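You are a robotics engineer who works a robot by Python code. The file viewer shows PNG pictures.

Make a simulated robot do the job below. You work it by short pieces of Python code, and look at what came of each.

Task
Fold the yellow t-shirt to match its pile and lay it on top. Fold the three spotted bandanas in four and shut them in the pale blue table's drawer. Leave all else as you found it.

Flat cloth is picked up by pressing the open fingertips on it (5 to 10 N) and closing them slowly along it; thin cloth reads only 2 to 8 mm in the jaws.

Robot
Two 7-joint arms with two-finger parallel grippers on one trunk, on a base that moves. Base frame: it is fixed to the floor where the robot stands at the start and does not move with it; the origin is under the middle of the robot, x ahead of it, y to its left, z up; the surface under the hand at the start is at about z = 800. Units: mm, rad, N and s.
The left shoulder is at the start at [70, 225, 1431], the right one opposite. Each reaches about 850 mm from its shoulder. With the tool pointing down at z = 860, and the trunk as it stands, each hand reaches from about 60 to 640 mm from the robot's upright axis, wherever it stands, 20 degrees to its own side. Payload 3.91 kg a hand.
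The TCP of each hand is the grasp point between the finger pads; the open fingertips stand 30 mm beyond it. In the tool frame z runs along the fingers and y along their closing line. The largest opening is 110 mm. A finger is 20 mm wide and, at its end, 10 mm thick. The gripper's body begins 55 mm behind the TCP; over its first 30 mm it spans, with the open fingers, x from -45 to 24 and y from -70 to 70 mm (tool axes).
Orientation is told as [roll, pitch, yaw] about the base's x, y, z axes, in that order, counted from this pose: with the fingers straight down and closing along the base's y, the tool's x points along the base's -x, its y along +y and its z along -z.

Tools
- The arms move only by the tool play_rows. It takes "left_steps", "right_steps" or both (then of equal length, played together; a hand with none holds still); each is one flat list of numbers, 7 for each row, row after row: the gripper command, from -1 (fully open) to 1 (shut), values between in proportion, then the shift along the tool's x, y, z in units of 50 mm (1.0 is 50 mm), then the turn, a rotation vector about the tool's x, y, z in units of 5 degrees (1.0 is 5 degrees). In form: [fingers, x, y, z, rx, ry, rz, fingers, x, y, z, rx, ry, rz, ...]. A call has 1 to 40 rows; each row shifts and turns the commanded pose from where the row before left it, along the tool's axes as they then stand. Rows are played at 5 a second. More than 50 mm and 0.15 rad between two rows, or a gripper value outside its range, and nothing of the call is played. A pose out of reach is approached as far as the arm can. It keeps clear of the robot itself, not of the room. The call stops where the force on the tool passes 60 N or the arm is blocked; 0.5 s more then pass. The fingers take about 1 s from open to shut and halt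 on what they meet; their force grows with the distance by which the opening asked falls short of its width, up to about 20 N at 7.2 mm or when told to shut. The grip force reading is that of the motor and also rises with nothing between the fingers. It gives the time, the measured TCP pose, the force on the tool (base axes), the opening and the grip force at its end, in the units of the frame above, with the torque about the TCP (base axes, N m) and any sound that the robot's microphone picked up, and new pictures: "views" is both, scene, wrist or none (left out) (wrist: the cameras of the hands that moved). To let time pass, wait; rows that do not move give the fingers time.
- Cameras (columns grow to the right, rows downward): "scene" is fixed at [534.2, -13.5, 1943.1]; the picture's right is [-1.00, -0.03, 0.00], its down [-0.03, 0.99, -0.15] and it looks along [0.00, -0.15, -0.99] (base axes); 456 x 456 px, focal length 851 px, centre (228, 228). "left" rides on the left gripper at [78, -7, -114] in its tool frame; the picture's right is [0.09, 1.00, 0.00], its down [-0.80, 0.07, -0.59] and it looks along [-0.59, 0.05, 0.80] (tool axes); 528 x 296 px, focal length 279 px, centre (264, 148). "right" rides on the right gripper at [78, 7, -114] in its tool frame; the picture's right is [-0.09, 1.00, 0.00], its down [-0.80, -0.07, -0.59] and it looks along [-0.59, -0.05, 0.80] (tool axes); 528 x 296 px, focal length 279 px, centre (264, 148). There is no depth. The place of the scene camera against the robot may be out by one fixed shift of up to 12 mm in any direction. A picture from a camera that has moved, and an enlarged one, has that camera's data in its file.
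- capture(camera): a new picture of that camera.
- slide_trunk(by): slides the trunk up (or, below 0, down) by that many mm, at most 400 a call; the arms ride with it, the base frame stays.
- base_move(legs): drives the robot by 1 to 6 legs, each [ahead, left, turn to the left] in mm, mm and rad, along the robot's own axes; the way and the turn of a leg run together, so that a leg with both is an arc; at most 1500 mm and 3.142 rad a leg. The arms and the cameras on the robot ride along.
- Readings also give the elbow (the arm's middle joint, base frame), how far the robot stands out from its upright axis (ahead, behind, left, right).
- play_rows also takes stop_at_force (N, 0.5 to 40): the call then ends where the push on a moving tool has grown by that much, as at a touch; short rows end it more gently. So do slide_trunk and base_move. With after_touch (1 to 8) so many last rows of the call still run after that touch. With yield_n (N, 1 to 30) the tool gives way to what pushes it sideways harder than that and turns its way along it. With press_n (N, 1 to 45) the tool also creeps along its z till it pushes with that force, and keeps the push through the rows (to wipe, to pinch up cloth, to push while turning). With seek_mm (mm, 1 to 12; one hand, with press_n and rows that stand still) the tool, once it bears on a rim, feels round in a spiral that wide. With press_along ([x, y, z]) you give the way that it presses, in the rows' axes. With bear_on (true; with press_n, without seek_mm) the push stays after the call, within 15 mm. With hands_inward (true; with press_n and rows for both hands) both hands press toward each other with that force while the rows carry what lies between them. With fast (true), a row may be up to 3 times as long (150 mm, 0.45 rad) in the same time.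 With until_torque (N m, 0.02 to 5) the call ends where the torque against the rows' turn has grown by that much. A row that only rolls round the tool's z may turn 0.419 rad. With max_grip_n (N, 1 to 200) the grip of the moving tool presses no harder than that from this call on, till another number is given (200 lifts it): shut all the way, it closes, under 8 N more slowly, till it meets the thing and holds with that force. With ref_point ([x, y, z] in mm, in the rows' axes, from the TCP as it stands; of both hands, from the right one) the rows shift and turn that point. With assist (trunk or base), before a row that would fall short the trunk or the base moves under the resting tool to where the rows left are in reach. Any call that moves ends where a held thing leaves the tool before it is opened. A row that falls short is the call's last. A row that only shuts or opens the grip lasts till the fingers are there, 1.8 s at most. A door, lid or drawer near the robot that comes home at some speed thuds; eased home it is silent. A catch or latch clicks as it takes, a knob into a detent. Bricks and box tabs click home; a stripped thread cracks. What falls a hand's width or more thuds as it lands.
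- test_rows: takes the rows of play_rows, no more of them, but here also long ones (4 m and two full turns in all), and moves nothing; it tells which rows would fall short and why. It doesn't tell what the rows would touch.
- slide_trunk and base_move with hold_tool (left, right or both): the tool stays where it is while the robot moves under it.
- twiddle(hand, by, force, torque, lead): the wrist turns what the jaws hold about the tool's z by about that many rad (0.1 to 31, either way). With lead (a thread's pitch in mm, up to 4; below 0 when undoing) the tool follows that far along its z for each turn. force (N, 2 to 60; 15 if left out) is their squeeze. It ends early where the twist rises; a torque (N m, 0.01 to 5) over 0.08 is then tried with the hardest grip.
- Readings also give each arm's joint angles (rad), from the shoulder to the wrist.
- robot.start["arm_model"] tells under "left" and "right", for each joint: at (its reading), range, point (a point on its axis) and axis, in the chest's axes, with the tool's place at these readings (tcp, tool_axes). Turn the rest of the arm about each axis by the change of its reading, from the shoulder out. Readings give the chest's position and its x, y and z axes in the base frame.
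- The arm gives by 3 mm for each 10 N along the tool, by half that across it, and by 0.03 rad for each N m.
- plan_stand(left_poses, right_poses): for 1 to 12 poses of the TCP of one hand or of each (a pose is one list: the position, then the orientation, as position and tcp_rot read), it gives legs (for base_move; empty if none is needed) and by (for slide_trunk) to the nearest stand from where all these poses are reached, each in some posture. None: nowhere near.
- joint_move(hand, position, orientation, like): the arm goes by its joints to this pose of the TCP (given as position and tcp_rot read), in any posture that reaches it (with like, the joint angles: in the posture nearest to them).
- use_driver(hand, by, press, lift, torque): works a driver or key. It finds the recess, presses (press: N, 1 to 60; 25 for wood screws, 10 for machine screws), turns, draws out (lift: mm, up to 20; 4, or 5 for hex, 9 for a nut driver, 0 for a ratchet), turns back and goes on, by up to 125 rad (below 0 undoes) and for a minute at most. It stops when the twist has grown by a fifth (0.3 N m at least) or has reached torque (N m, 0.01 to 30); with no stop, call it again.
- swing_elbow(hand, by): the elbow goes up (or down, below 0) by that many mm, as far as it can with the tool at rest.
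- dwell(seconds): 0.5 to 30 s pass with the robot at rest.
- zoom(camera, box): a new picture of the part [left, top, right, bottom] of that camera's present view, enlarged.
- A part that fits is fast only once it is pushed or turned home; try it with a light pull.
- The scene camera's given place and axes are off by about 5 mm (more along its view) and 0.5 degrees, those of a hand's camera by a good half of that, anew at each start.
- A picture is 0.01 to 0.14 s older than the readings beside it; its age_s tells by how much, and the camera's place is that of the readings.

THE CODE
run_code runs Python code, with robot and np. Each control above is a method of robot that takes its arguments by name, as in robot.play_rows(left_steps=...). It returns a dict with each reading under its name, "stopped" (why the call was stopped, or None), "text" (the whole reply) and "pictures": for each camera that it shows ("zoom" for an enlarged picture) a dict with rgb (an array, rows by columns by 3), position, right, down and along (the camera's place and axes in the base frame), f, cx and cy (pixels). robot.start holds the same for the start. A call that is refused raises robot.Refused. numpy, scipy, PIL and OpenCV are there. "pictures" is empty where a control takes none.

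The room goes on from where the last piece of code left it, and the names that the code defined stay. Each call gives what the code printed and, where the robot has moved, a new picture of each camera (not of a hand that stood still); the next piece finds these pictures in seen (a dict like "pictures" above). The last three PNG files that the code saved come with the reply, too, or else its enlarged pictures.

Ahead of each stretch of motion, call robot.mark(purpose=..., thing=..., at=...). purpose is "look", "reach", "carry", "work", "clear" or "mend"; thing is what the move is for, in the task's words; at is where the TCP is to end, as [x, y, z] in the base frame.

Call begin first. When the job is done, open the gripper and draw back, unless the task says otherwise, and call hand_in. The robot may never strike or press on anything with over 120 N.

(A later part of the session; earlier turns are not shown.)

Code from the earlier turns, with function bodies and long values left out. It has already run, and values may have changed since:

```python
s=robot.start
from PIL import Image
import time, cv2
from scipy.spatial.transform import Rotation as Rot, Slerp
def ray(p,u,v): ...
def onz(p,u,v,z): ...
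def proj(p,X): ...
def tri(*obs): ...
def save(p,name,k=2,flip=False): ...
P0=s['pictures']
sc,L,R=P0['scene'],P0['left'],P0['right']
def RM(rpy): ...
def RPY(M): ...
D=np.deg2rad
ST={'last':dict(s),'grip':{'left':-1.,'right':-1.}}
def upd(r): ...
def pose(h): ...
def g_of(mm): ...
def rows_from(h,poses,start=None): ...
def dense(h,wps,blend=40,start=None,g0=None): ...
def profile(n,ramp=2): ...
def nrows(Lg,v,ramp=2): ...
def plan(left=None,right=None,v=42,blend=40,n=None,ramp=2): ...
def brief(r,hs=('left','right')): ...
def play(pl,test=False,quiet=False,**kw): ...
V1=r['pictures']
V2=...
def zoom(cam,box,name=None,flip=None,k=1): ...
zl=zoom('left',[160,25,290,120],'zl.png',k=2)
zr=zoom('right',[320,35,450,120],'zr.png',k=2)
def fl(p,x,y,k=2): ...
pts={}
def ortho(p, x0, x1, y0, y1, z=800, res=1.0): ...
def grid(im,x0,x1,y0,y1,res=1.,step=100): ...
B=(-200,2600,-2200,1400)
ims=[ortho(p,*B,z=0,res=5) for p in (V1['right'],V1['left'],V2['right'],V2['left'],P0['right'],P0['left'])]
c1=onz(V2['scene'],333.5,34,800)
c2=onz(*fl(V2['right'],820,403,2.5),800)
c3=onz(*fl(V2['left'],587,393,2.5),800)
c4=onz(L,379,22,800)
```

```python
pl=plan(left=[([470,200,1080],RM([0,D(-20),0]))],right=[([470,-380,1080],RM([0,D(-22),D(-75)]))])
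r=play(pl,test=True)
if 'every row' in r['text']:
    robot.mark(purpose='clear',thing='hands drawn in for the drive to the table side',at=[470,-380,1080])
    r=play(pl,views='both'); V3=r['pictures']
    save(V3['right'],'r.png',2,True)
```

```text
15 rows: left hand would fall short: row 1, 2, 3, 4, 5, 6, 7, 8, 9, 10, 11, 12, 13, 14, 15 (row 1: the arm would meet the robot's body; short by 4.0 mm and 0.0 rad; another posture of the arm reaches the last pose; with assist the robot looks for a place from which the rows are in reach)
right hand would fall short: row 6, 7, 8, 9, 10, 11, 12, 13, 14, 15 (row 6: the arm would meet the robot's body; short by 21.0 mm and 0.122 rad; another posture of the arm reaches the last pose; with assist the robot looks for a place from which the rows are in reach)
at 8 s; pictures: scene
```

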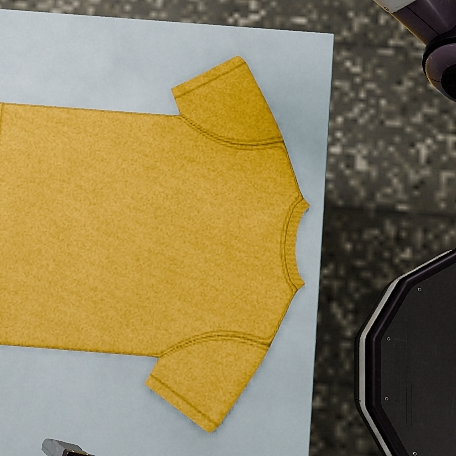

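```python
l=ST['last']
for k in l:
    if k not in('text','arm_model','pictures'): print(k,l[k])
AM=s['arm_model']
def fk(h,q,all=False):
    m=AM[h]; Rm=np.eye(3); t=np.zeros(3); js=[]
    for i in range(7):
        pt=Rm@np.array(m['point'][i])+t; ax=Rm@np.array(m['axis'][i]); js.append(pt)
        Q=Rot.from_rotvec(ax/np.linalg.norm(ax)*(q[i]-m['at'][i])).as_matrix()
        t=Q@(t-pt)+pt; Rm=Q@Rm
    p=Rm@np.array(m['tcp'])+t; M=Rm@np.array(m['tool_axes']).T
    return (p,M,js) if all else (p,M)
for h in ('left','right'):
    p,M,js=fk(h,l[h+'_joint angles'],True); C=np.array(l['chest axes']).T
    print(h,C@p+l['chest position'],np.rad2deg(RPY(C@M)),[C@j+l['chest position'] for j in js])
def T(**k):
    r=robot.test_rows(**{h+'_steps':rows_from(h,p)[:280] for h,p in plan(**k).items()}); print('   ',r['text']); return 'every row' in r['text']
for w in ([([520,260,1080],RM([0,D(-24),0]))],[([650,230,1150],RM([0,D(-24),0])),([500,230,1050],RM([0,D(-20),0]))],[([650,200,1100],RM([0,D(-24),D(-10)])),([480,200,1020],RM([0,D(-20),0]))]):
    T(left=w)
for w in ([([470,-380,1040],RM([0,D(-22),0]))],[([470,-450,1040],RM([0,D(-22),D(-60)]))],[([520,-450,1040],RM([0,D(-22),D(-20)])),([420,-450,1040],RM([0,D(-22),D(-75)]))]):
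    T(right=w)
```

```text
stopped None
t 7.8
left_position [680.9, 120.4, 1249.7]
left_tcp_rot [0.009, -0.424, -0.244]
left_ft_force [-1.0, -1.1, 0.0]
left_moment [0.09, -0.21, 0.05]
left_finger_gap 109.9
left_grasp_force 0.0
left_joint angles [0.909, -0.222, 0.236, 1.225, -1.096, -1.808, 0.752]
left_elbow [314.1, 164.0, 1265.0]
right_position [680.6, -430.7, 1249.9]
right_tcp_rot [-0.003, -0.419, 0.244]
right_ft_force [-0.7, 2.1, -0.9]
right_moment [-0.47, -0.12, -0.02]
right_finger_gap 109.9
right_grasp_force 0.1
right_joint angles [0.935, 0.176, 0.393, 1.168, 0.195, -1.756, -0.84]
right_elbow [318.0, -285.0, 1271.0]
trunk travel left (down, up) [-926.0, 14.0]
robot x, y, heading [0.6, 1.4, -0.002]
stands out [720.0, 260.0, 290.0, 510.0]
chest position [7.5, -1.7, 1430.5]
chest axes [[1.0, 0.0, -0.0053], [0.0, 1.0, 0.0012], [0.0053, -0.0012, 1.0]]
left joints allow a turn about the tool's z of [0.0, -4.189]
right joints allow a turn about the tool's z of [0.349, -3.665]
left [ 676.6  121.6 1252.3] [  0.4 -24.5 -14.1] [array([  72.8,  155.1, 1430.5]), array([  72.8,  225.1, 1430.5]), array([ 141.9,  205.3, 1376.5]), array([ 316.1,  163.6, 1265. ]), array([ 571.9,  197.8, 1387.4]), array([ 599.9,  139.3, 1425.2]), array([ 622.1,  134.2, 1375.2])]
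right [ 676.1 -429.4 1252.6] [ -0.2 -24.2  13.9] [array([  72.8, -154.9, 1430.6]), array([  72.8, -224.9, 1430.6]), array([ 144. , -240.7, 1377.9]), array([ 320. , -285. , 1270.4]), array([ 549.2, -403.6, 1393. ]), array([ 600.4, -447.4, 1425.9]), array([ 622.3, -442.2, 1375.8])]
    left hand would fall short: row 1, 2, 3, 4, 5, 6, 7, 8, 9 (row 1: the arm would meet the robot's body; short by 6.0 mm and 0.0 rad; another posture of the arm reaches the last pose; with assist the robot looks for a place from which the rows are in reach)
    every row is in reach
    every row is in reach
    every row is in reach
    right hand would fall short: row 9 (row 9: the arm would meet the robot's body; short by 27.0 mm and 0.122 rad; another posture of the arm reaches the last pose; with assist the robot looks for a place from which the rows are in reach)
    every row is in reach
at 8 s; pictures: scene
```

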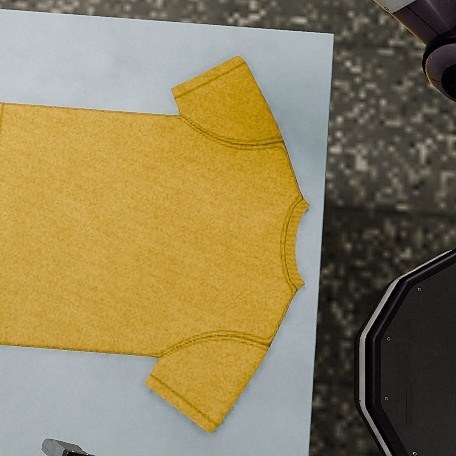

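```python
pl=plan(left=[([650,230,1150],RM([0,D(-24),0])),([500,230,1050],RM([0,D(-20),0]))],right=[([520,-450,1040],RM([0,D(-22),D(-20)])),([420,-450,1040],RM([0,D(-22),D(-75)]))],blend=90)
r=play(pl,test=True)
if 'every row' in r['text']:
    robot.mark(purpose='clear',thing='hands drawn in for the drive to the table side',at=[420,-450,1040])
    r=play(pl,views='both'); V3=r['pictures']
    save(V3['right'],'r.png',2,True)
```

```text
16 rows: every row is in reach
t 12.0 stopped: None
  left [ 498.9  229.  1050.5] [ -0.3 -19.9  -0.1] F [0.5, -0.7, 1.2] gap 109.9 gf 0.1
  right [ 420.4 -449.6 1039.2] [  0.1 -22.2 -74.9] F [1.0, 0.6, -1.9] gap 109.9 gf 0.2
   left joints allow a turn about the tool's z of: [4.014, -4.189] | right joints allow a turn about the tool's z of: [2.793, -0.175]
at 12 s; pictures: scene, right, left, r.png
```

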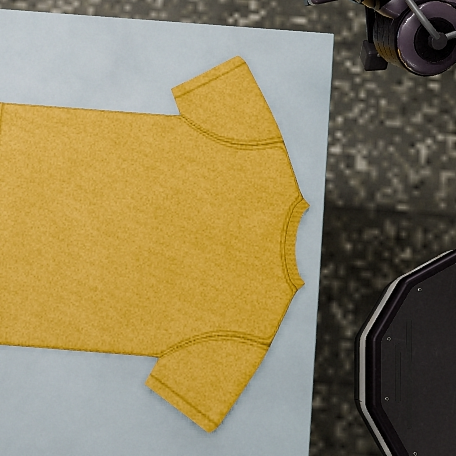

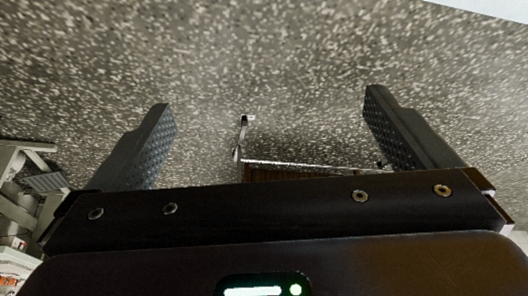

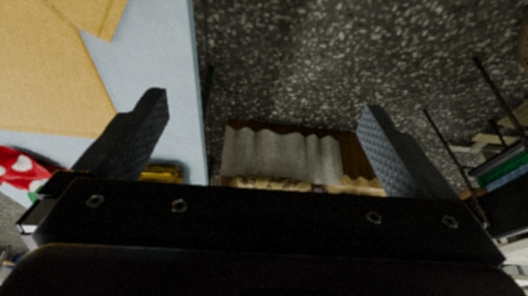

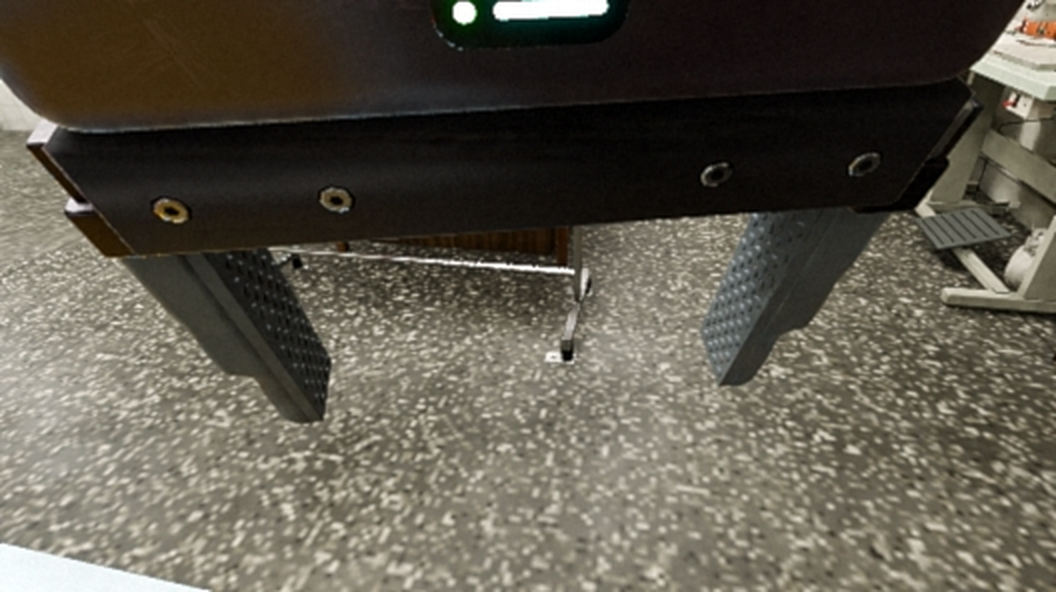

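```python
print(onz(*fl(V3['right'],568,362),0),onz(*fl(V3['right'],945,300),0))
TA=D(-2.9); EU=np.array([np.cos(TA),np.sin(TA),0]); EW=np.array([-np.sin(TA),np.cos(TA),0]); TO=np.array([400.,-467.5,0])
def W(u,w,z=0): return TO+u*EU+w*EW+np.array([0,0,z])
def UW(X): d=np.array(X,float)-TO; return np.stack([d@EU,d@EW,d[...,2]],-1)
HD=TA+np.pi/2
goal=W(150,-800); print(goal)
Rr=goal[0]/(1-np.cos(HD)); side=-goal[1]-Rr*np.sin(HD); print(Rr,side)
robot.mark(purpose='reach',thing='yellow t-shirt',at=[float(x) for x in W(-80,-300,1050)])
r=upd(robot.base_move(legs=[[0,-float(side),0],[0,-float(Rr*HD),float(HD)]]))
print(r['text'])
V4={c:robot.capture(camera=c)['pictures'][c] for c in ('left','right','scene')}
print(V4['scene']['position'])
save(V4['left'],'l.png',2,True)
```

```text
[  567.6 -1742.6     0. ] [ -732.4 -2282.8     0. ]
[  509.3 -1274.1     0. ]
536.4754203085578 738.2760398431769
t: 21.1
left_position: [308.3, -761.0, 1050.1]
left_tcp_rot: [-0.007, -0.347, 1.503]
left_ft_force: [1.8, -0.9, 0.2]
left_moment: [0.17, 0.22, -0.04]
left_finger_gap: 109.9
left_grasp_force: 0.0
left_joint angles: [0.115, -0.096, 0.295, 1.827, -1.162, -1.587, 0.852]
left_elbow: [311.0, -1138.0, 1136.0]
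right_position: [980.2, -884.5, 1039.5]
right_tcp_rot: [0.002, -0.387, 0.199]
right_ft_force: [-0.3, -1.8, -2.4]
right_moment: [0.24, -0.19, 0.08]
right_finger_gap: 109.9
right_grasp_force: 0.1
right_joint angles: [-0.049, 0.531, -0.108, 1.796, 1.155, -1.719, 0.325]
right_elbow: [884.0, -1222.0, 1171.0]
trunk travel left (down, up): [-926.0, 14.0]
robot x, y, heading: [506.0, -1273.1, 1.508]
stands out: [520.0, 260.0, 340.0, 480.0]
chest position: [505.7, -1270.0, 1431.0]
chest axes: [[0.0656, 0.9978, -0.003], [-0.9978, 0.0656, 0.0004], [0.0006, 0.003, 1.0]]
cut short: leg 2
[ 534.2  -13.5 1943.1]
at 21 s; pictures: scene, right, left, l.png
```

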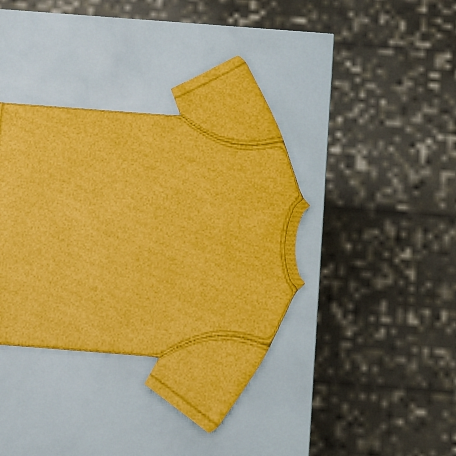

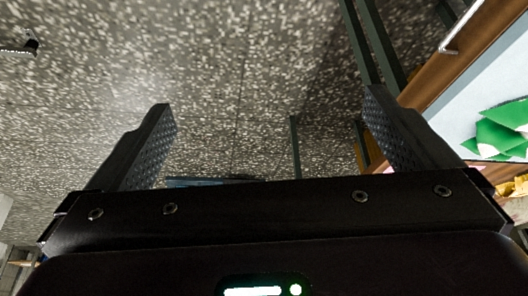

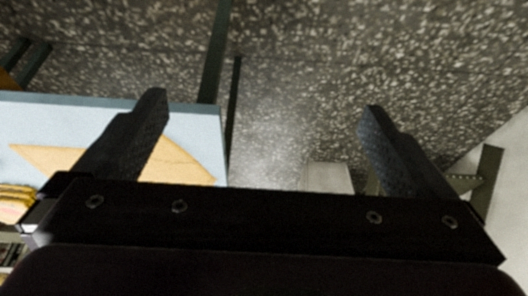

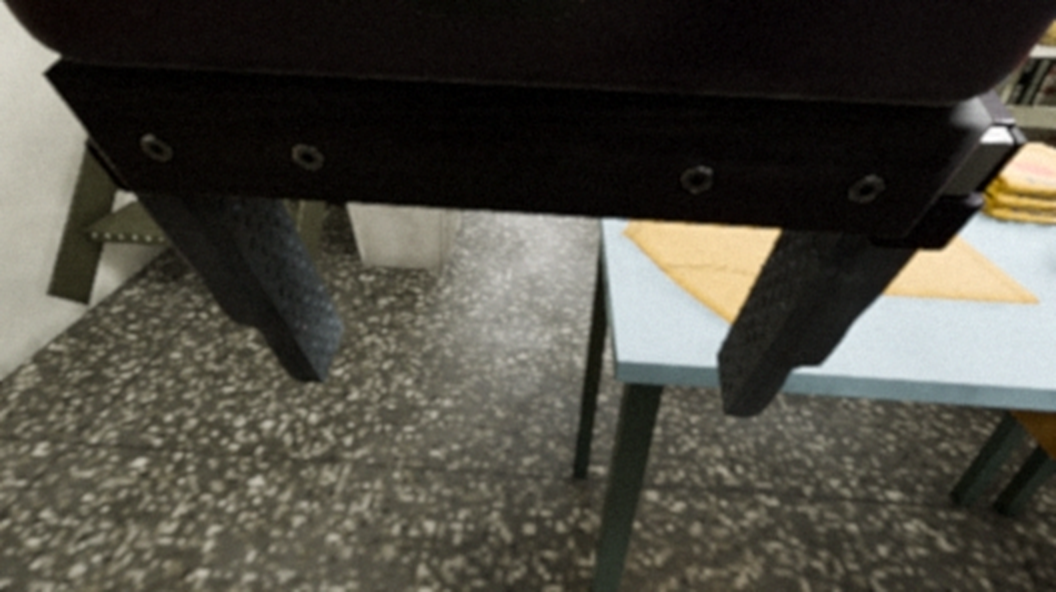

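```python
zr=zoom('right',[330,0,528,120],'zr.png',k=2)
zl=zoom('left',[0,0,240,130],'zl.png',k=2)
save(V4['right'],'r.png',2,True)
```

```text
at 21 s; pictures: zr.png, zl.png, r.png
```

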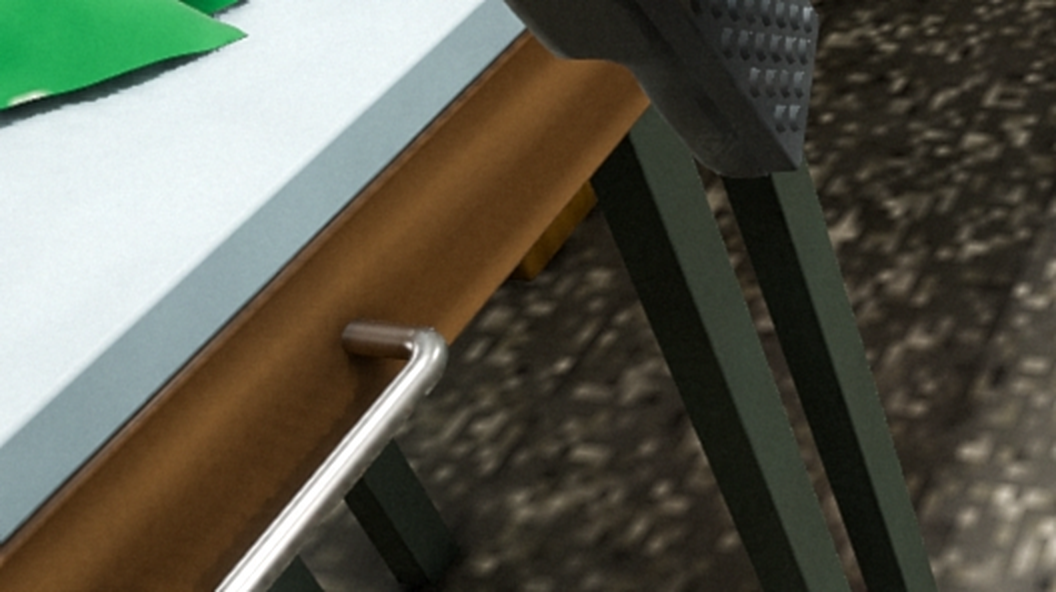

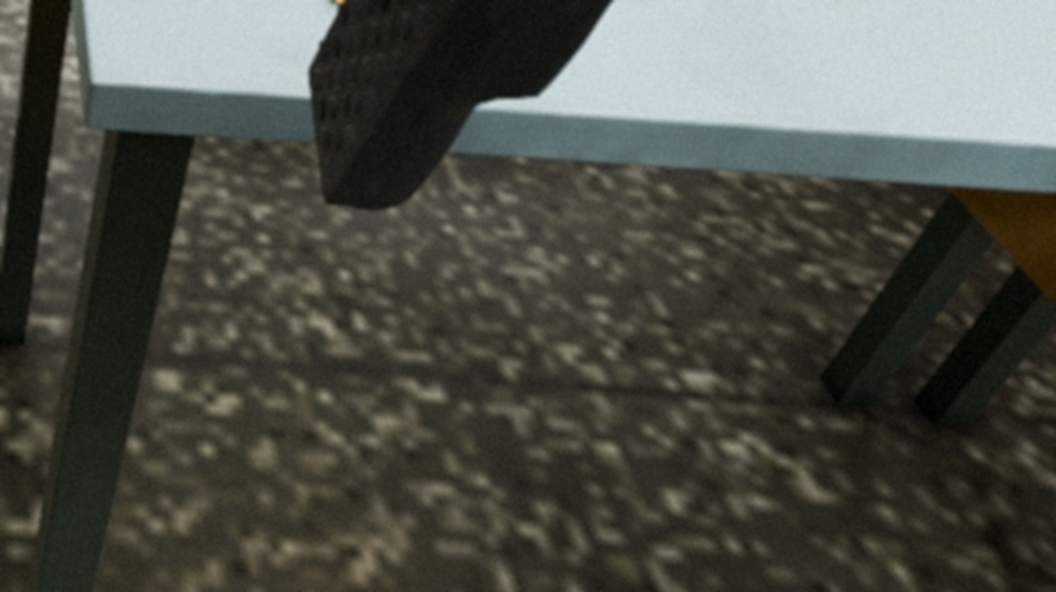

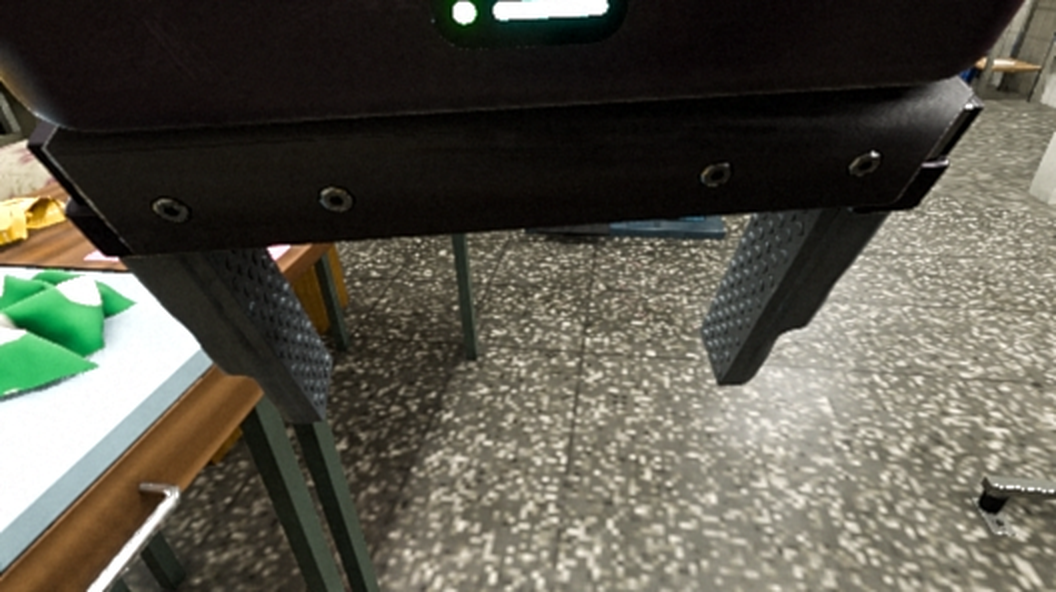

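```python
X,e=tri(fl(zr,428,343),fl(V2['right'],843,573,2.5)); print('handle far corner',X,UW(X),e)
def onw(p,u,v,w):
    o,d=ray(p,u,v); return UW(o+d*(w-(o-TO)@EW)/(d@EW))
print('top edge',UW(onz(*fl(zr,250,210),800)),UW(onz(*fl(zl,92,85),800)),UW(onz(*fl(zl,1000,145),800)))
print('under edge',onw(*fl(zr,250,300),0),'drawer bottom',onw(*fl(zr,520,270),0),'post',onw(*fl(zr,350,338),0),'end',onw(*fl(zr,648,100),0))
print('leg',onw(*fl(zl,120,135),15),onw(*fl(zl,192,140),15), 'far leg foot',UW(onz(*fl(V4['left'],580,478),0)),UW(onz(*fl(zl,840,400),0)))
def orthoT(p,u0,u1,w0,w1,z=800,res=1.):
    # view from the robot's side: right=+u, up=+w
    us=np.arange(u0,u1,res); ws=np.arange(w1,w0,-res); Wg,Ug=np.meshgrid(ws,us,indexing='ij')
    G=TO+Ug[...,None]*EU+Wg[...,None]*EW+np.array([0,0,z])
    uv=proj(p,G).astype(np.float32)-0.5
    behind=((G-np.array(p['position']))@np.array(p['along']))<=0; uv[behind]=-10
    return cv2.remap(p['rgb'],uv[...,0],uv[...,1],cv2.INTER_CUBIC)
def gridT(im,u0,u1,w0,w1,res=1.,step=50):
    ov=im.copy()
    for u in range(int(np.ceil(u0/step))*step,int(u1),step): x=int(round((u-u0)/res)); cv2.line(ov,(x,0),(x,im.shape[0]),(0,0,255),1)
    for w in range(int(np.ceil(w0/step))*step,int(w1),step): y=int(round((w1-w)/res)); cv2.line(ov,(0,y),(im.shape[1],y),(0,0,255),1)
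    im=cv2.addWeighted(ov,.25,im,.75,0)
    for u in range(int(np.ceil(u0/step))*step,int(u1),step): cv2.putText(im,str(u),(int((u-u0)/res)+2,12),0,.42,(0,0,255),1)
    for w in range(int(np.ceil(w0/step))*step,int(w1),step): cv2.putText(im,str(w),(2,int((w1-w)/res)-2),0,.42,(0,0,255),1)
    return im
def top(p,B=(-30,490,-30,630),z=800,res=.7,name='top.png',marks=()):
    im=gridT(orthoT(p,*B,z=z,res=res),*B,res=res)
    for m in marks: cv2.drawMarker(im,(int((m[0]-B[0])/res),int((B[3]-m[1])/res)),(255,0,255),cv2.MARKER_CROSS,12,1)
    Image.fromarray(im).save(name)
top(V4['scene'])
for n,(u,v) in dict(tipN=(241,55.5),lowN=(171.5,89.5),pitN=(179,115),hemN=(0,103),tipF=(212.5,432.5),lowF=(145.5,384),pitF=(159,357),hemF=(0,345),colN=(310,206),colF=(304.5,284)).items(): print(n,UW(onz(sc,u,v,802)))
print('hem corners',UW(onz(*fl(V2['left'],1170,693,2.5),802)),UW(onz(*fl(V2['left'],795,727,2.5),802)),UW(onz(*fl(V2['right'],257,686,2.5),802)),UW(onz(*fl(V4['left'],1038,301),802)))
for n in pts: print(n,UW(pts[n]))
```

```text
handle far corner [1152.1 -544.   733.8] [755.  -38.4 733.8] [2.151834708944066, 2.1518347089441807]
top edge [746.2  -7.3 800. ] [ -3.6 -14.4 800. ] [365.8 -12.2 800. ]
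under edge [736.6   0.  767.4] drawer bottom [830.2   0.  679.1] post [757.7  -0.  723.4] end [929.5   0.  686.8]
leg [ 18.   15.  747.1] [ 50.8  15.  747.1] far leg foot [ 39.7 491.8   0. ] [953.5 498.6   0. ]
tipN [127.3  42.9 802. ]
lowN [219.7 100.  802. ]
pitN [205.9 135.6 802. ]
hemN [455.  138.9 802. ]
tipF [123.3 559.1 802. ]
lowF [216.7 504.2 802. ]
pitF [202.3 467.6 802. ]
hemF [414.3 469.3 802. ]
colN [ 16.6 248.3 802. ]
colF [ 16.7 355.1 802. ]
hem corners [465.8 125.6 802. ] [464.9 455.1 802. ] [467.  461.7 802. ] [473.4 138.3 802. ]
nearR [546.4 351.1 856.4]
farR [711.  352.1 860.9]
nearL [537.3 538.9 858.8]
colN [573.9 563.3 854.5]
colF [671.3 563.7 855.7]
F [573.2 365.8 864.9]
botR [542.6 349.7 812. ]
at 21 s; pictures: top.png
```

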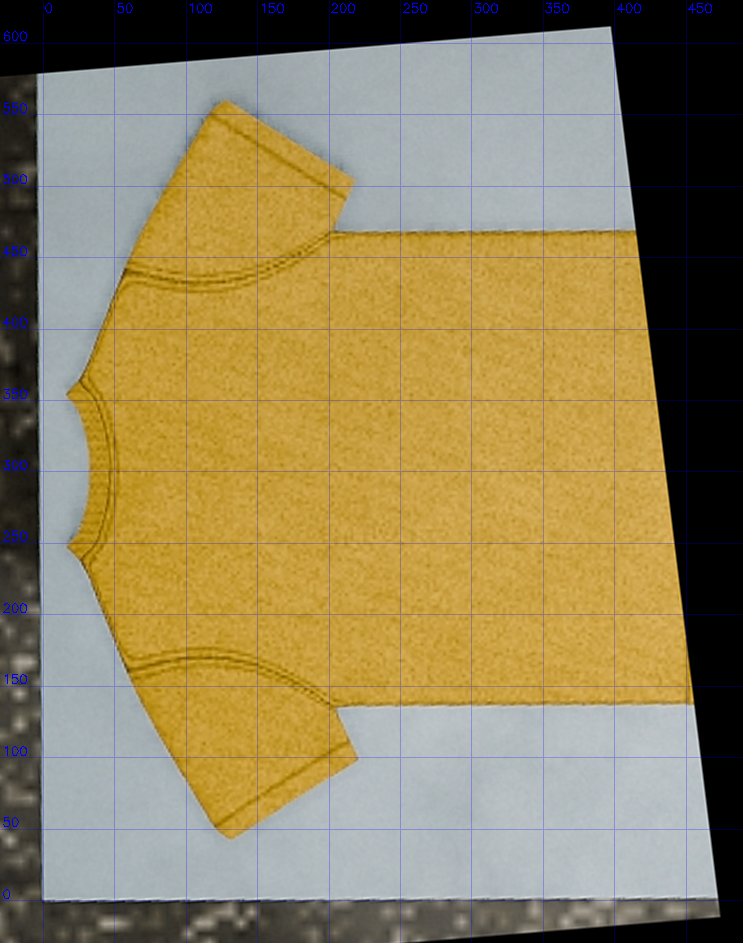

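```python
def RT(yaw=0,fwd=0,right=0):
    # yaw (deg) from facing +w; fwd: fingers lean toward +w; right: fingers lean toward +u
    return Rot.from_rotvec(EU*D(fwd)).as_matrix()@Rot.from_rotvec(-EW*D(right)).as_matrix()@RM([0,0,HD+D(yaw)])
def virt(ru,rw,dz=0,dh=0):
    """map a pose meant for the robot standing at (ru,rw), heading HD+dh, trunk moved dz, onto the present stand"""
    x,y,hh=ST['last']['robot x, y, heading']; Q=Rot.from_rotvec([0,0,hh-HD-D(dh)]).as_matrix(); o=W(ru,rw)
    return lambda p,M:(Q@(np.array(p)-o)+np.array([x,y,-dz]),Q@M)
def TL(vf=None,**hs):
    st={}
    for h,ws in hs.items():
        ps=[(vf(p,M) if vf else (p,M))+(0.,) for p,M in ws]; st[h+'_steps']=rows_from(h,ps)
    try: r=robot.test_rows(**st); t=r['text']
    except robot.Refused as e: t='REFUSED '+str(e)
    import re
    t=re.sub(r'; with assist[^)]*','',t); print('   ',t.replace('\n',' || ')); return 'every row' in t
for rw in (-220,):
  for dz in (0,-100,-200):
    for yl,yr in ((-90,90),(90,-90)):
        print(rw,dz,yl,yr)
        vf=virt(300,rw,dz)
        TL(vf,left=[(W(125,200,900),RT(yl/2)),(W(125,85,900),RT(yl)),(W(125,85,830),RT(yl)),(W(125,215,930),RT(yl,-10)),(W(125,330,845),RT(yl,-20)),(W(125,520,880),RT(yl,15)),(W(125,520,830),RT(yl,15)),(W(125,390,930),RT(yl,25)),(W(125,270,845),RT(yl,30))],
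           right=[(W(600,200,900),RT(yr/3)),(W(455,160,900),RT(yr)),(W(455,160,830),RT(yr)),(W(455,215,880),RT(yr,-10)),(W(455,270,845),RT(yr,-20)),(W(455,450,880),RT(yr,0)),(W(455,450,830),RT(yr,0)),(W(455,390,880),RT(yr,15)),(W(455,340,845),RT(yr,30))])
```

```text
-220 0 -90 90
    left hand would fall short: row 5, 6, 7, 8 (row 5: the arm is stretched; short by 18.0 mm and 0.017 rad; another posture of the arm reaches the last pose) || right hand would fall short: row 6, 7, 8 (row 6: the arm is stretched; short by 108.0 mm and 0.209 rad; another posture of the arm reaches the last pose)
-220 0 90 -90
    left hand would fall short: row 5, 6, 7, 8 (row 5: the arm is stretched; short by 18.0 mm and 0.017 rad; another posture of the arm reaches the last pose) || right hand would fall short: row 6, 7, 8 (row 6: the arm is stretched; short by 108.0 mm and 0.209 rad; another posture of the arm reaches the last pose)
-220 -100 -90 90
    left hand would fall short: row 4, 6, 7 (row 4: joint 6 at its end (1 is at the shoulder); short by 9.0 mm and 0.017 rad; another posture of the arm reaches the last pose) || right hand would fall short: row 1, 2, 3, 4, 5, 6, 7, 8 (row 1: the arm would meet the robot's body; short by 63.0 mm and 0.768 rad; another posture of the arm reaches the last pose)
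-220 -100 90 -90
    left hand would fall short: row 4, 6, 7 (row 4: joint 6 at its end (1 is at the shoulder); short by 9.0 mm and 0.017 rad; another posture of the arm reaches the last pose) || right hand would fall short: row 7 (row 7: the arm is stretched; short by 38.0 mm and 0.0 rad; another posture of the arm reaches the last pose)
-220 -200 -90 90
    left hand would fall short: row 1, 2, 4, 5, 6 (row 1: the arm would meet the robot's body; short by 74.0 mm and 0.576 rad; another posture of the arm reaches the last pose) || right hand would fall short: row 1, 2, 3, 4, 5, 6, 7, 8, 9 (row 1: the arm would meet the robot's body; short by 90.0 mm and 1.03 rad; another posture of the arm reaches the last pose)
-220 -200 90 -90
    left hand would fall short: row 1, 2, 4, 5, 6 (row 1: joint 6 at its end (1 is at the shoulder); short by 16.0 mm and 0.122 rad; another posture of the arm reaches the last pose) || right hand would fall short: row 1, 2, 4, 5, 6 (row 1: the arm would meet the robot's body; short by 33.0 mm and 0.175 rad; another posture of the arm reaches the last pose)
at 21 s; pictures: scene
```

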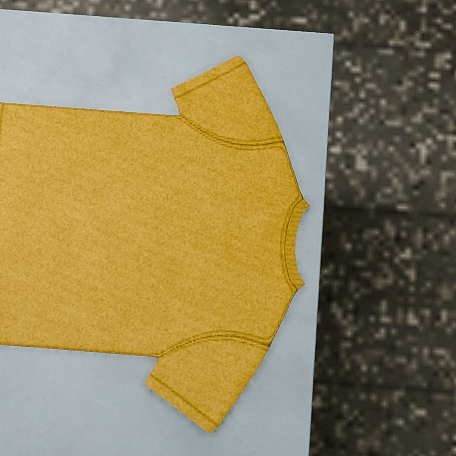

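```python
vf=virt(300,-260)
a=vf(W(125,85,950),RT(-90)); b=vf(W(455,160,950),RT(90))
b1=vf(W(600,190,960),RT(0))
pl=plan(left=[(a[0],a[1],g_of(50))],right=[(b1[0],b1[1],g_of(70)),(b[0],b[1],g_of(36))],blend=120)
r=play(pl,test=True)
if 'every row' in r['text']:
    robot.mark(purpose='reach',thing='yellow t-shirt',at=[float(x) for x in b[0]])
    r=play(pl,views='wrist'); V5=r['pictures']
    save(V5['left'],'l.png',2,True); save(V5['right'],'r.png',2,True)
    print(r['text'])
```

```text
26 rows: right hand would fall short: row 12, 14, 15, 16, 17, 18, 19, 20, 21, 22, 23, 24, 25 (row 12: the arm would meet the robot's body; short by 13.0 mm and 0.122 rad; another posture of the arm reaches the last pose; with assist the robot looks for a place from which the rows are in reach)
at 21 s; pictures: scene
```

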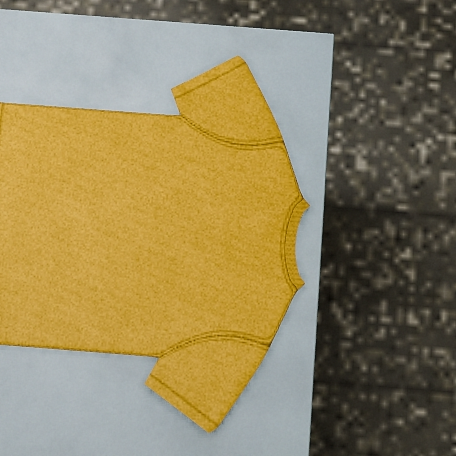

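```python
import re
def ok(pl,show=True):
    st={h+'_steps':rows_from(h,p)[:280] for h,p in pl.items()}
    t=robot.test_rows(**st)['text']; t=re.sub(r'; with assist[^)]*','',t)
    if show: print('   ',len(next(iter(pl.values()))),'rows:',t.replace('\n',' || '))
    return 'every row' in t
for z1,f1,z2,u1 in ((920,10,930,600),(900,15,920,520),(920,20,900,500),(950,20,950,500)):
    b=vf(W(455,160,z2),RT(90)); b1=vf(W(u1,190,z1),RT(0,f1))
    pl=plan(left=[(a[0],a[1],g_of(50))],right=[(b1[0],b1[1],g_of(70)),(b[0],b[1],g_of(36))],blend=120)
    print(z1,f1,z2,u1); ok(pl)
b=vf(W(455,160,950),RT(-90)); a2=vf(W(125,85,950),RT(90))
ok(plan(left=[(a[0],a[1],g_of(50))],right=[(b[0],b[1],g_of(36))]))
```

```text
920 10 930 600
    25 rows: every row is in reach
900 15 920 520
    25 rows: every row is in reach
920 20 900 500
    25 rows: every row is in reach
950 20 950 500
    25 rows: every row is in reach
    15 rows: every row is in reach
at 21 s; pictures: scene
```

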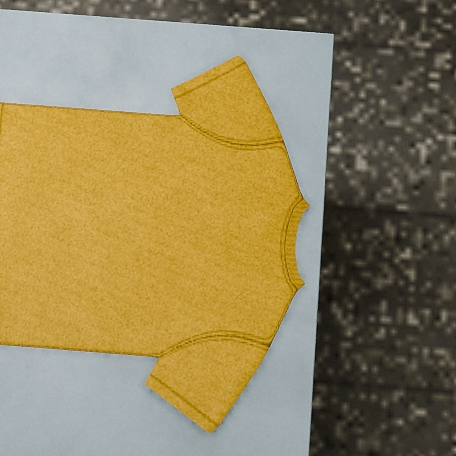

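```python
pl=plan(left=[(a[0],a[1],g_of(50))],right=[(b[0],b[1],g_of(36))])
robot.mark(purpose='reach',thing='yellow t-shirt',at=[float(x) for x in b[0]])
r=play(pl,views='wrist'); V5=r['pictures']
save(V5['left'],'l.png',2,True); save(V5['right'],'r.png',2,True)
print(r['text'])
```

```text
t 26.3 stopped: None
  left [ 353.8 -918.3  949.6] [-0.1  0.  -3.4] F [0.6, -0.3, 0.4] gap 49.0 gf 0.0
  right [ 687.7 -862.8  949.8] [ 0.1  0.  -3.7] F [0.8, 0.3, -3.2] gap 35.0 gf 0.1
   left joints allow a turn about the tool's z of: [0.873, -5.236] | right joints allow a turn about the tool's z of: [2.269, -1.222]
t: 26.3
left_position: [353.8, -918.3, 949.6]
left_tcp_rot: [-0.002, 0.0, -0.059]
left_ft_force: [0.6, -0.3, 0.4]
left_moment: [-0.01, 0.12, -0.06]
left_finger_gap: 49.0
left_grasp_force: 0.0
left_joint angles: [-0.29, -0.082, 0.061, 1.923, -0.829, -1.655, -0.819]
left_elbow: [304.0, -1258.0, 1138.0]
right_position: [687.7, -862.8, 949.8]
right_tcp_rot: [0.002, 0.0, -0.065]
right_ft_force: [0.8, 0.3, -3.2]
right_moment: [-0.06, 0.06, 0.0]
right_finger_gap: 35.0
right_grasp_force: 0.1
right_joint angles: [0.072, 0.105, -0.501, 1.618, 1.147, -1.707, 0.923]
right_elbow: [758.0, -1182.0, 1133.0]
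left joints allow a turn about the tool's z of: [0.873, -5.236]
right joints allow a turn about the tool's z of: [2.269, -1.222]
trunk travel left (down, up): [-926.0, 14.0]
robot x, y, heading: [506.0, -1273.1, 1.508]
stands out: [480.0, 260.0, 280.0, 310.0]
chest position: [505.1, -1270.9, 1430.4]
chest axes: [[0.0655, 0.9978, -0.0024], [-0.9979, 0.0655, 0.0], [0.0001, 0.0024, 1.0]]
at 26 s; pictures: scene, right, left, l.png, r.png
```

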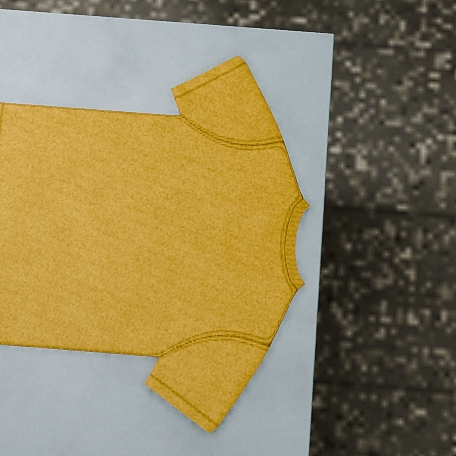

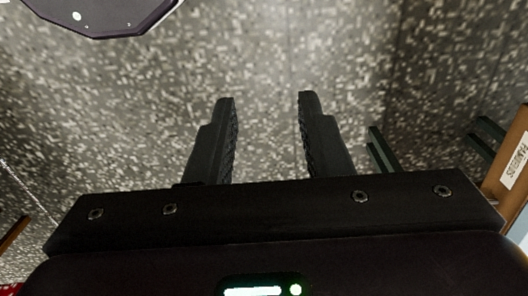

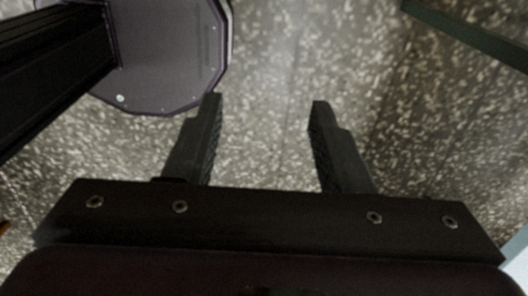

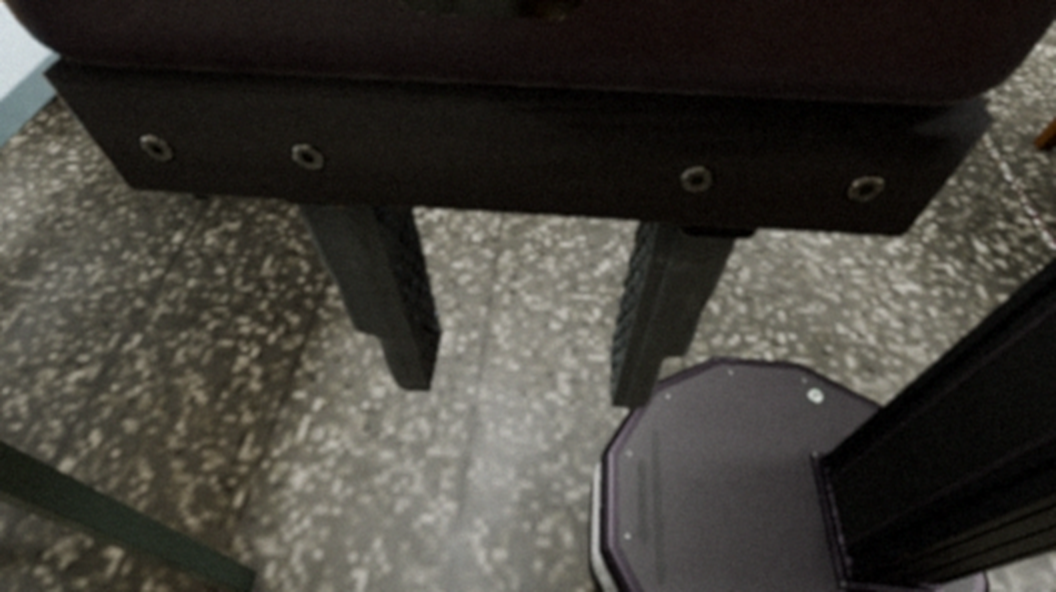

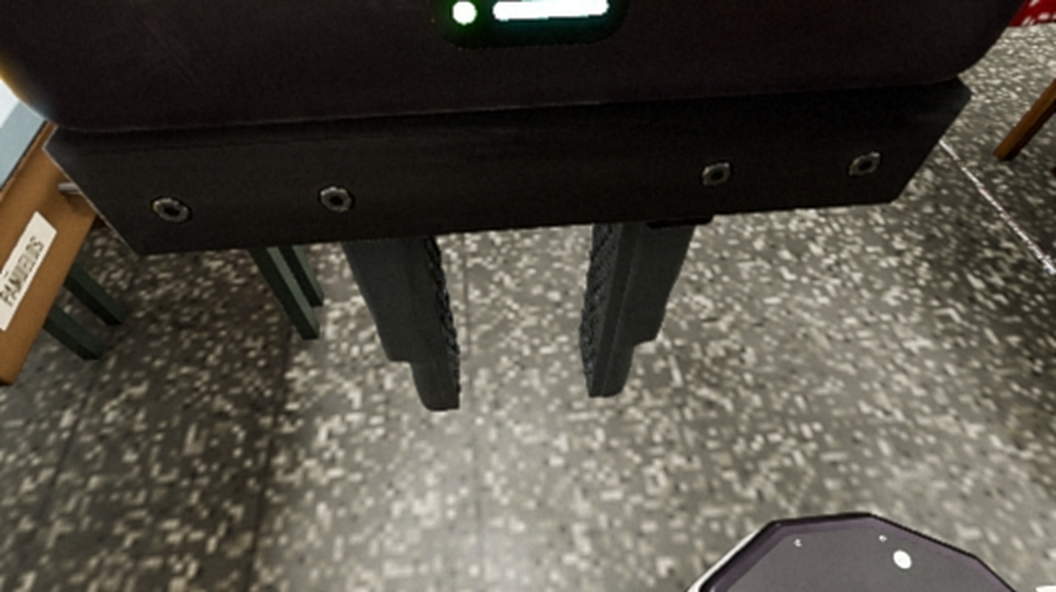

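```python
def rob():
    x,y,h=ST['last']['robot x, y, heading']; q=UW([x,y,0]); return q[0],q[1],np.rad2deg(h-HD)
print('robot',rob())
for z in (220,270,320):
    print(z,[UW(onz(*fl(V5['left'],x,y),z))[:2]-rob()[:2] for x,y in ((818,455),(848,580),(592,530),(725,358))])
print('leg foot',UW(onz(*fl(V5['left'],255,575),0)),UW(onz(*fl(V5['right'],315,337),0)))
print('drawer left bottom',onw(*fl(V5['right'],8,383),0))
def drive(u,w,dh=0,**kw):
    x,y,h=ST['last']['robot x, y, heading']; d=W(u,w)[:2]-[x,y]; th=(HD+D(dh)-h+np.pi)%(2*np.pi)-np.pi
    b=np.array([[np.cos(h),np.sin(h)],[-np.sin(h),np.cos(h)]])@d
    if abs(th)>1e-4:
        V=np.array([[np.sin(th),-(1-np.cos(th))],[1-np.cos(th),np.sin(th)]])/th; b=np.linalg.solve(V,b)
    r=upd(robot.base_move(legs=[[float(b[0]),float(b[1]),float(th)]],**kw)); tb(r); return r
def tb(r=None):
    l=ST['last']
    print('t',l['t'],'stopped',l['stopped'],'robot u,w,dh',np.round(rob(),1),'chest z',l['chest position'][2])
    for h in ('left','right'):
        p,M=pose(h); z=M[:,2]; yv=M[:,0]
        print(' ',h,'uwz',UW(p),'lean fwd/right %.1f %.1f'%(np.rad2deg(np.arctan2(z@EW,-z[2])),np.rad2deg(np.arctan2(z@EU,-z[2]))),'yaw %.1f'%np.rad2deg(np.arctan2(yv@EU,-yv@EW)),'F',l[h+'_ft_force'],'gap',l[h+'_finger_gap'],'gf',l[h+'_grasp_force'])
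    if r:
        ex=[x for x in r['text'].split('\n') if not any(x.startswith(k) for k in ('t:','left_','right_','trunk travel','robot x','stands out','chest','left joints','right joints'))]
        if ex: print('  ',' | '.join(ex))
tb()
```

```text
robot (np.float64(146.621924387324), np.float64(-799.2054624994487), np.float64(-0.6979644942718586))
220 [array([103.5, -86.1]), array([-72.5, -86.7]), array([-35.3, 262.9]), array([267.7,  35.4])]
270 [array([ 82.7, -60.9]), array([-83. , -61.4]), array([-47.9, 267.4]), array([237. ,  53.5])]
320 [array([ 61.8, -35.6]), array([-93.4, -36.1]), array([-60.6, 272. ]), array([206.4,  71.5])]
leg foot [46.8 23.6  0. ] [948.4  38.6   0. ]
drawer left bottom [466.9   0.  686.2]
t 26.3 stopped None robot u,w,dh [ 146.6 -799.2   -0.7] chest z 1430.4
  left uwz [ -23.3 -452.6  949.6] lean fwd/right -0.1 -0.0 yaw -90.5 F [0.6, -0.3, 0.4] gap 49.0 gf 0.0
  right uwz [ 307.3 -380.2  949.8] lean fwd/right 0.1 0.0 yaw -90.8 F [0.8, 0.3, -3.2] gap 35.0 gf 0.1
at 26 s; pictures: none, as the robot has not moved
```

```python
robot.mark(purpose='reach',thing='yellow t-shirt',at=[float(x) for x in W(460,165,950)])
r=drive(300,-255)
V6={c:robot.capture(camera=c)['pictures'][c] for c in ('left','right','scene')}
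top(V6['left'],B=(60,360,-60,300),res=.5,name='l.png'); top(V6['right'],B=(380,680,0,360),res=.5,name='r.png')
```

```text
t 30.5 stopped None robot u,w,dh [ 298.8 -263.3   -0.6] chest z 1430.4
  left uwz [133.1  87.  949.8] lean fwd/right -0.2 -0.0 yaw -90.4 F [1.1, -0.2, 0.0] gap 49.0 gf 0.1
  right uwz [463.9 159.5 949.3] lean fwd/right 0.1 -0.1 yaw -90.6 F [-2.5, -1.1, -0.9] gap 35.0 gf 0.0
at 30 s; pictures: scene, right, left, l.png, r.png
```

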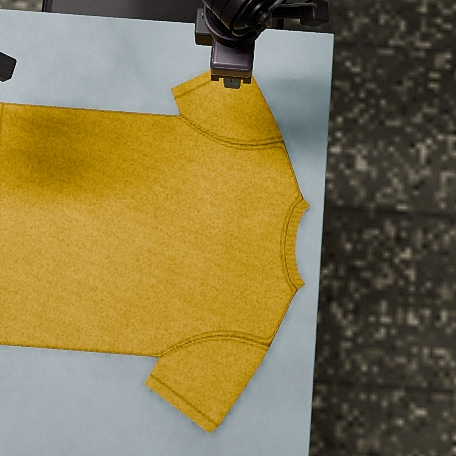

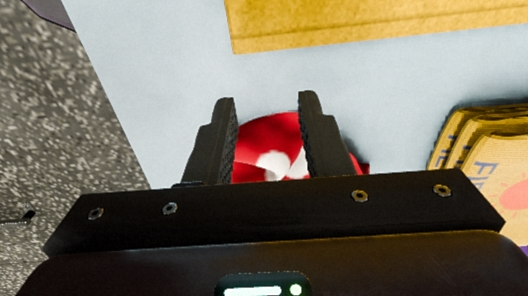

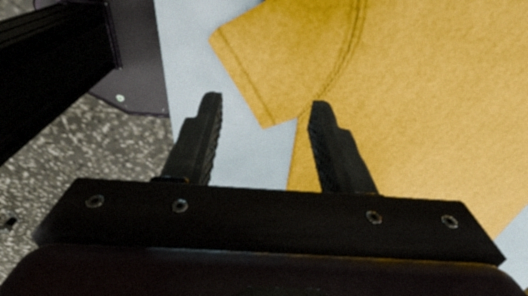

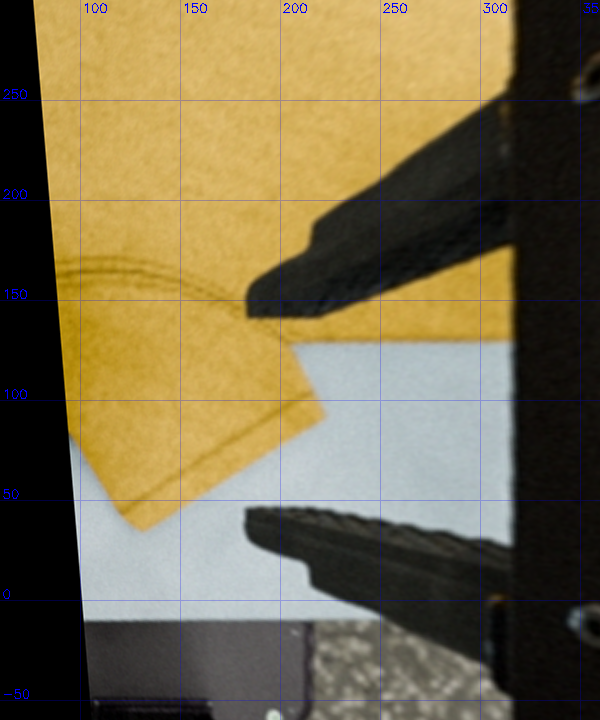

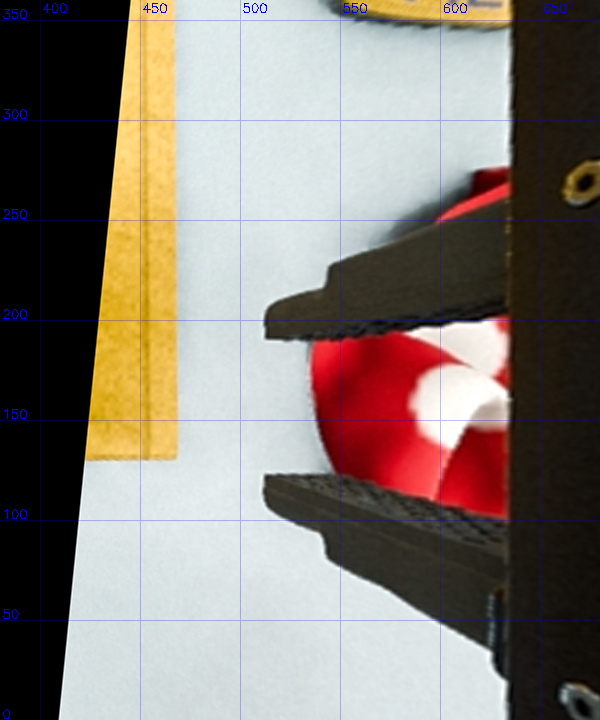

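```python
SH=1*EU-8*EW
def SC(p):
    q=dict(p); q['position']=np.array(p['position'])+SH; return q
def cap(c): 
    p=robot.capture(camera=c)['pictures'][c]; return SC(p) if c=='scene' else p
def go(left=None,right=None,v=42,blend=40,n=None,ramp=2,check=True,**kw):
    pl=plan(left=left,right=right,v=v,blend=blend,n=n,ramp=ramp)
    if check and not ok(pl,False): ok(pl); raise RuntimeError('not in reach')
    r=play(pl,quiet=True,**kw); tb(r); return r
def still(gs,**kw):
    st={h+'_steps':sum([[float(g),0,0,0,0,0,0] for g in v],[]) for h,v in gs.items()}
    r=upd(robot.play_rows(**st,**kw))
    for h,v in gs.items(): ST['grip'][h]=v[-1]
    tb(r); return r
def mark(p,t,X): robot.mark(purpose=p,thing=t,at=[float(x) for x in X])
mark('reach','yellow t-shirt',W(455,157,832))
g=g_of(41)
r=go(left=[(W(133,73,842),RT(-90),g)],right=[(W(455,157,842),RT(-90),g)],v=30)
r=still({'left':[g]*6,'right':[g]*6},press_n=7,bear_on=True,views='wrist')
save(r['pictures']['left'],'l.png',2,True); save(r['pictures']['right'],'r.png',2,True)
```

```text
t 32.9 stopped None robot u,w,dh [ 298.8 -263.2   -0.6] chest z 1430.2
  left uwz [131.6  72.2 841.3] lean fwd/right -0.2 -0.1 yaw -89.9 F [2.0, 0.1, 0.4] gap 39.8 gf 0.1
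  right uwz [454.  156.6 842.6] lean fwd/right 0.0 0.0 yaw -90.1 F [-0.6, 0.3, 0.5] gap 41.0 gf 0.0
t 34.3 stopped None robot u,w,dh [ 298.8 -263.2   -0.6] chest z 1430.4
  left uwz [132.1  72.9 832.4] lean fwd/right -0.1 -0.1 yaw -89.9 F [2.9, -1.5, 5.8] gap 39.8 gf 0.0
  right uwz [455.1 155.6 832.6] lean fwd/right -0.0 0.1 yaw -90.0 F [-3.1, 0.5, 4.6] gap 41.0 gf 0.1
   the right upper arm leant on something, up to 29 N
at 34 s; pictures: scene, right, left, l.png, r.png
```

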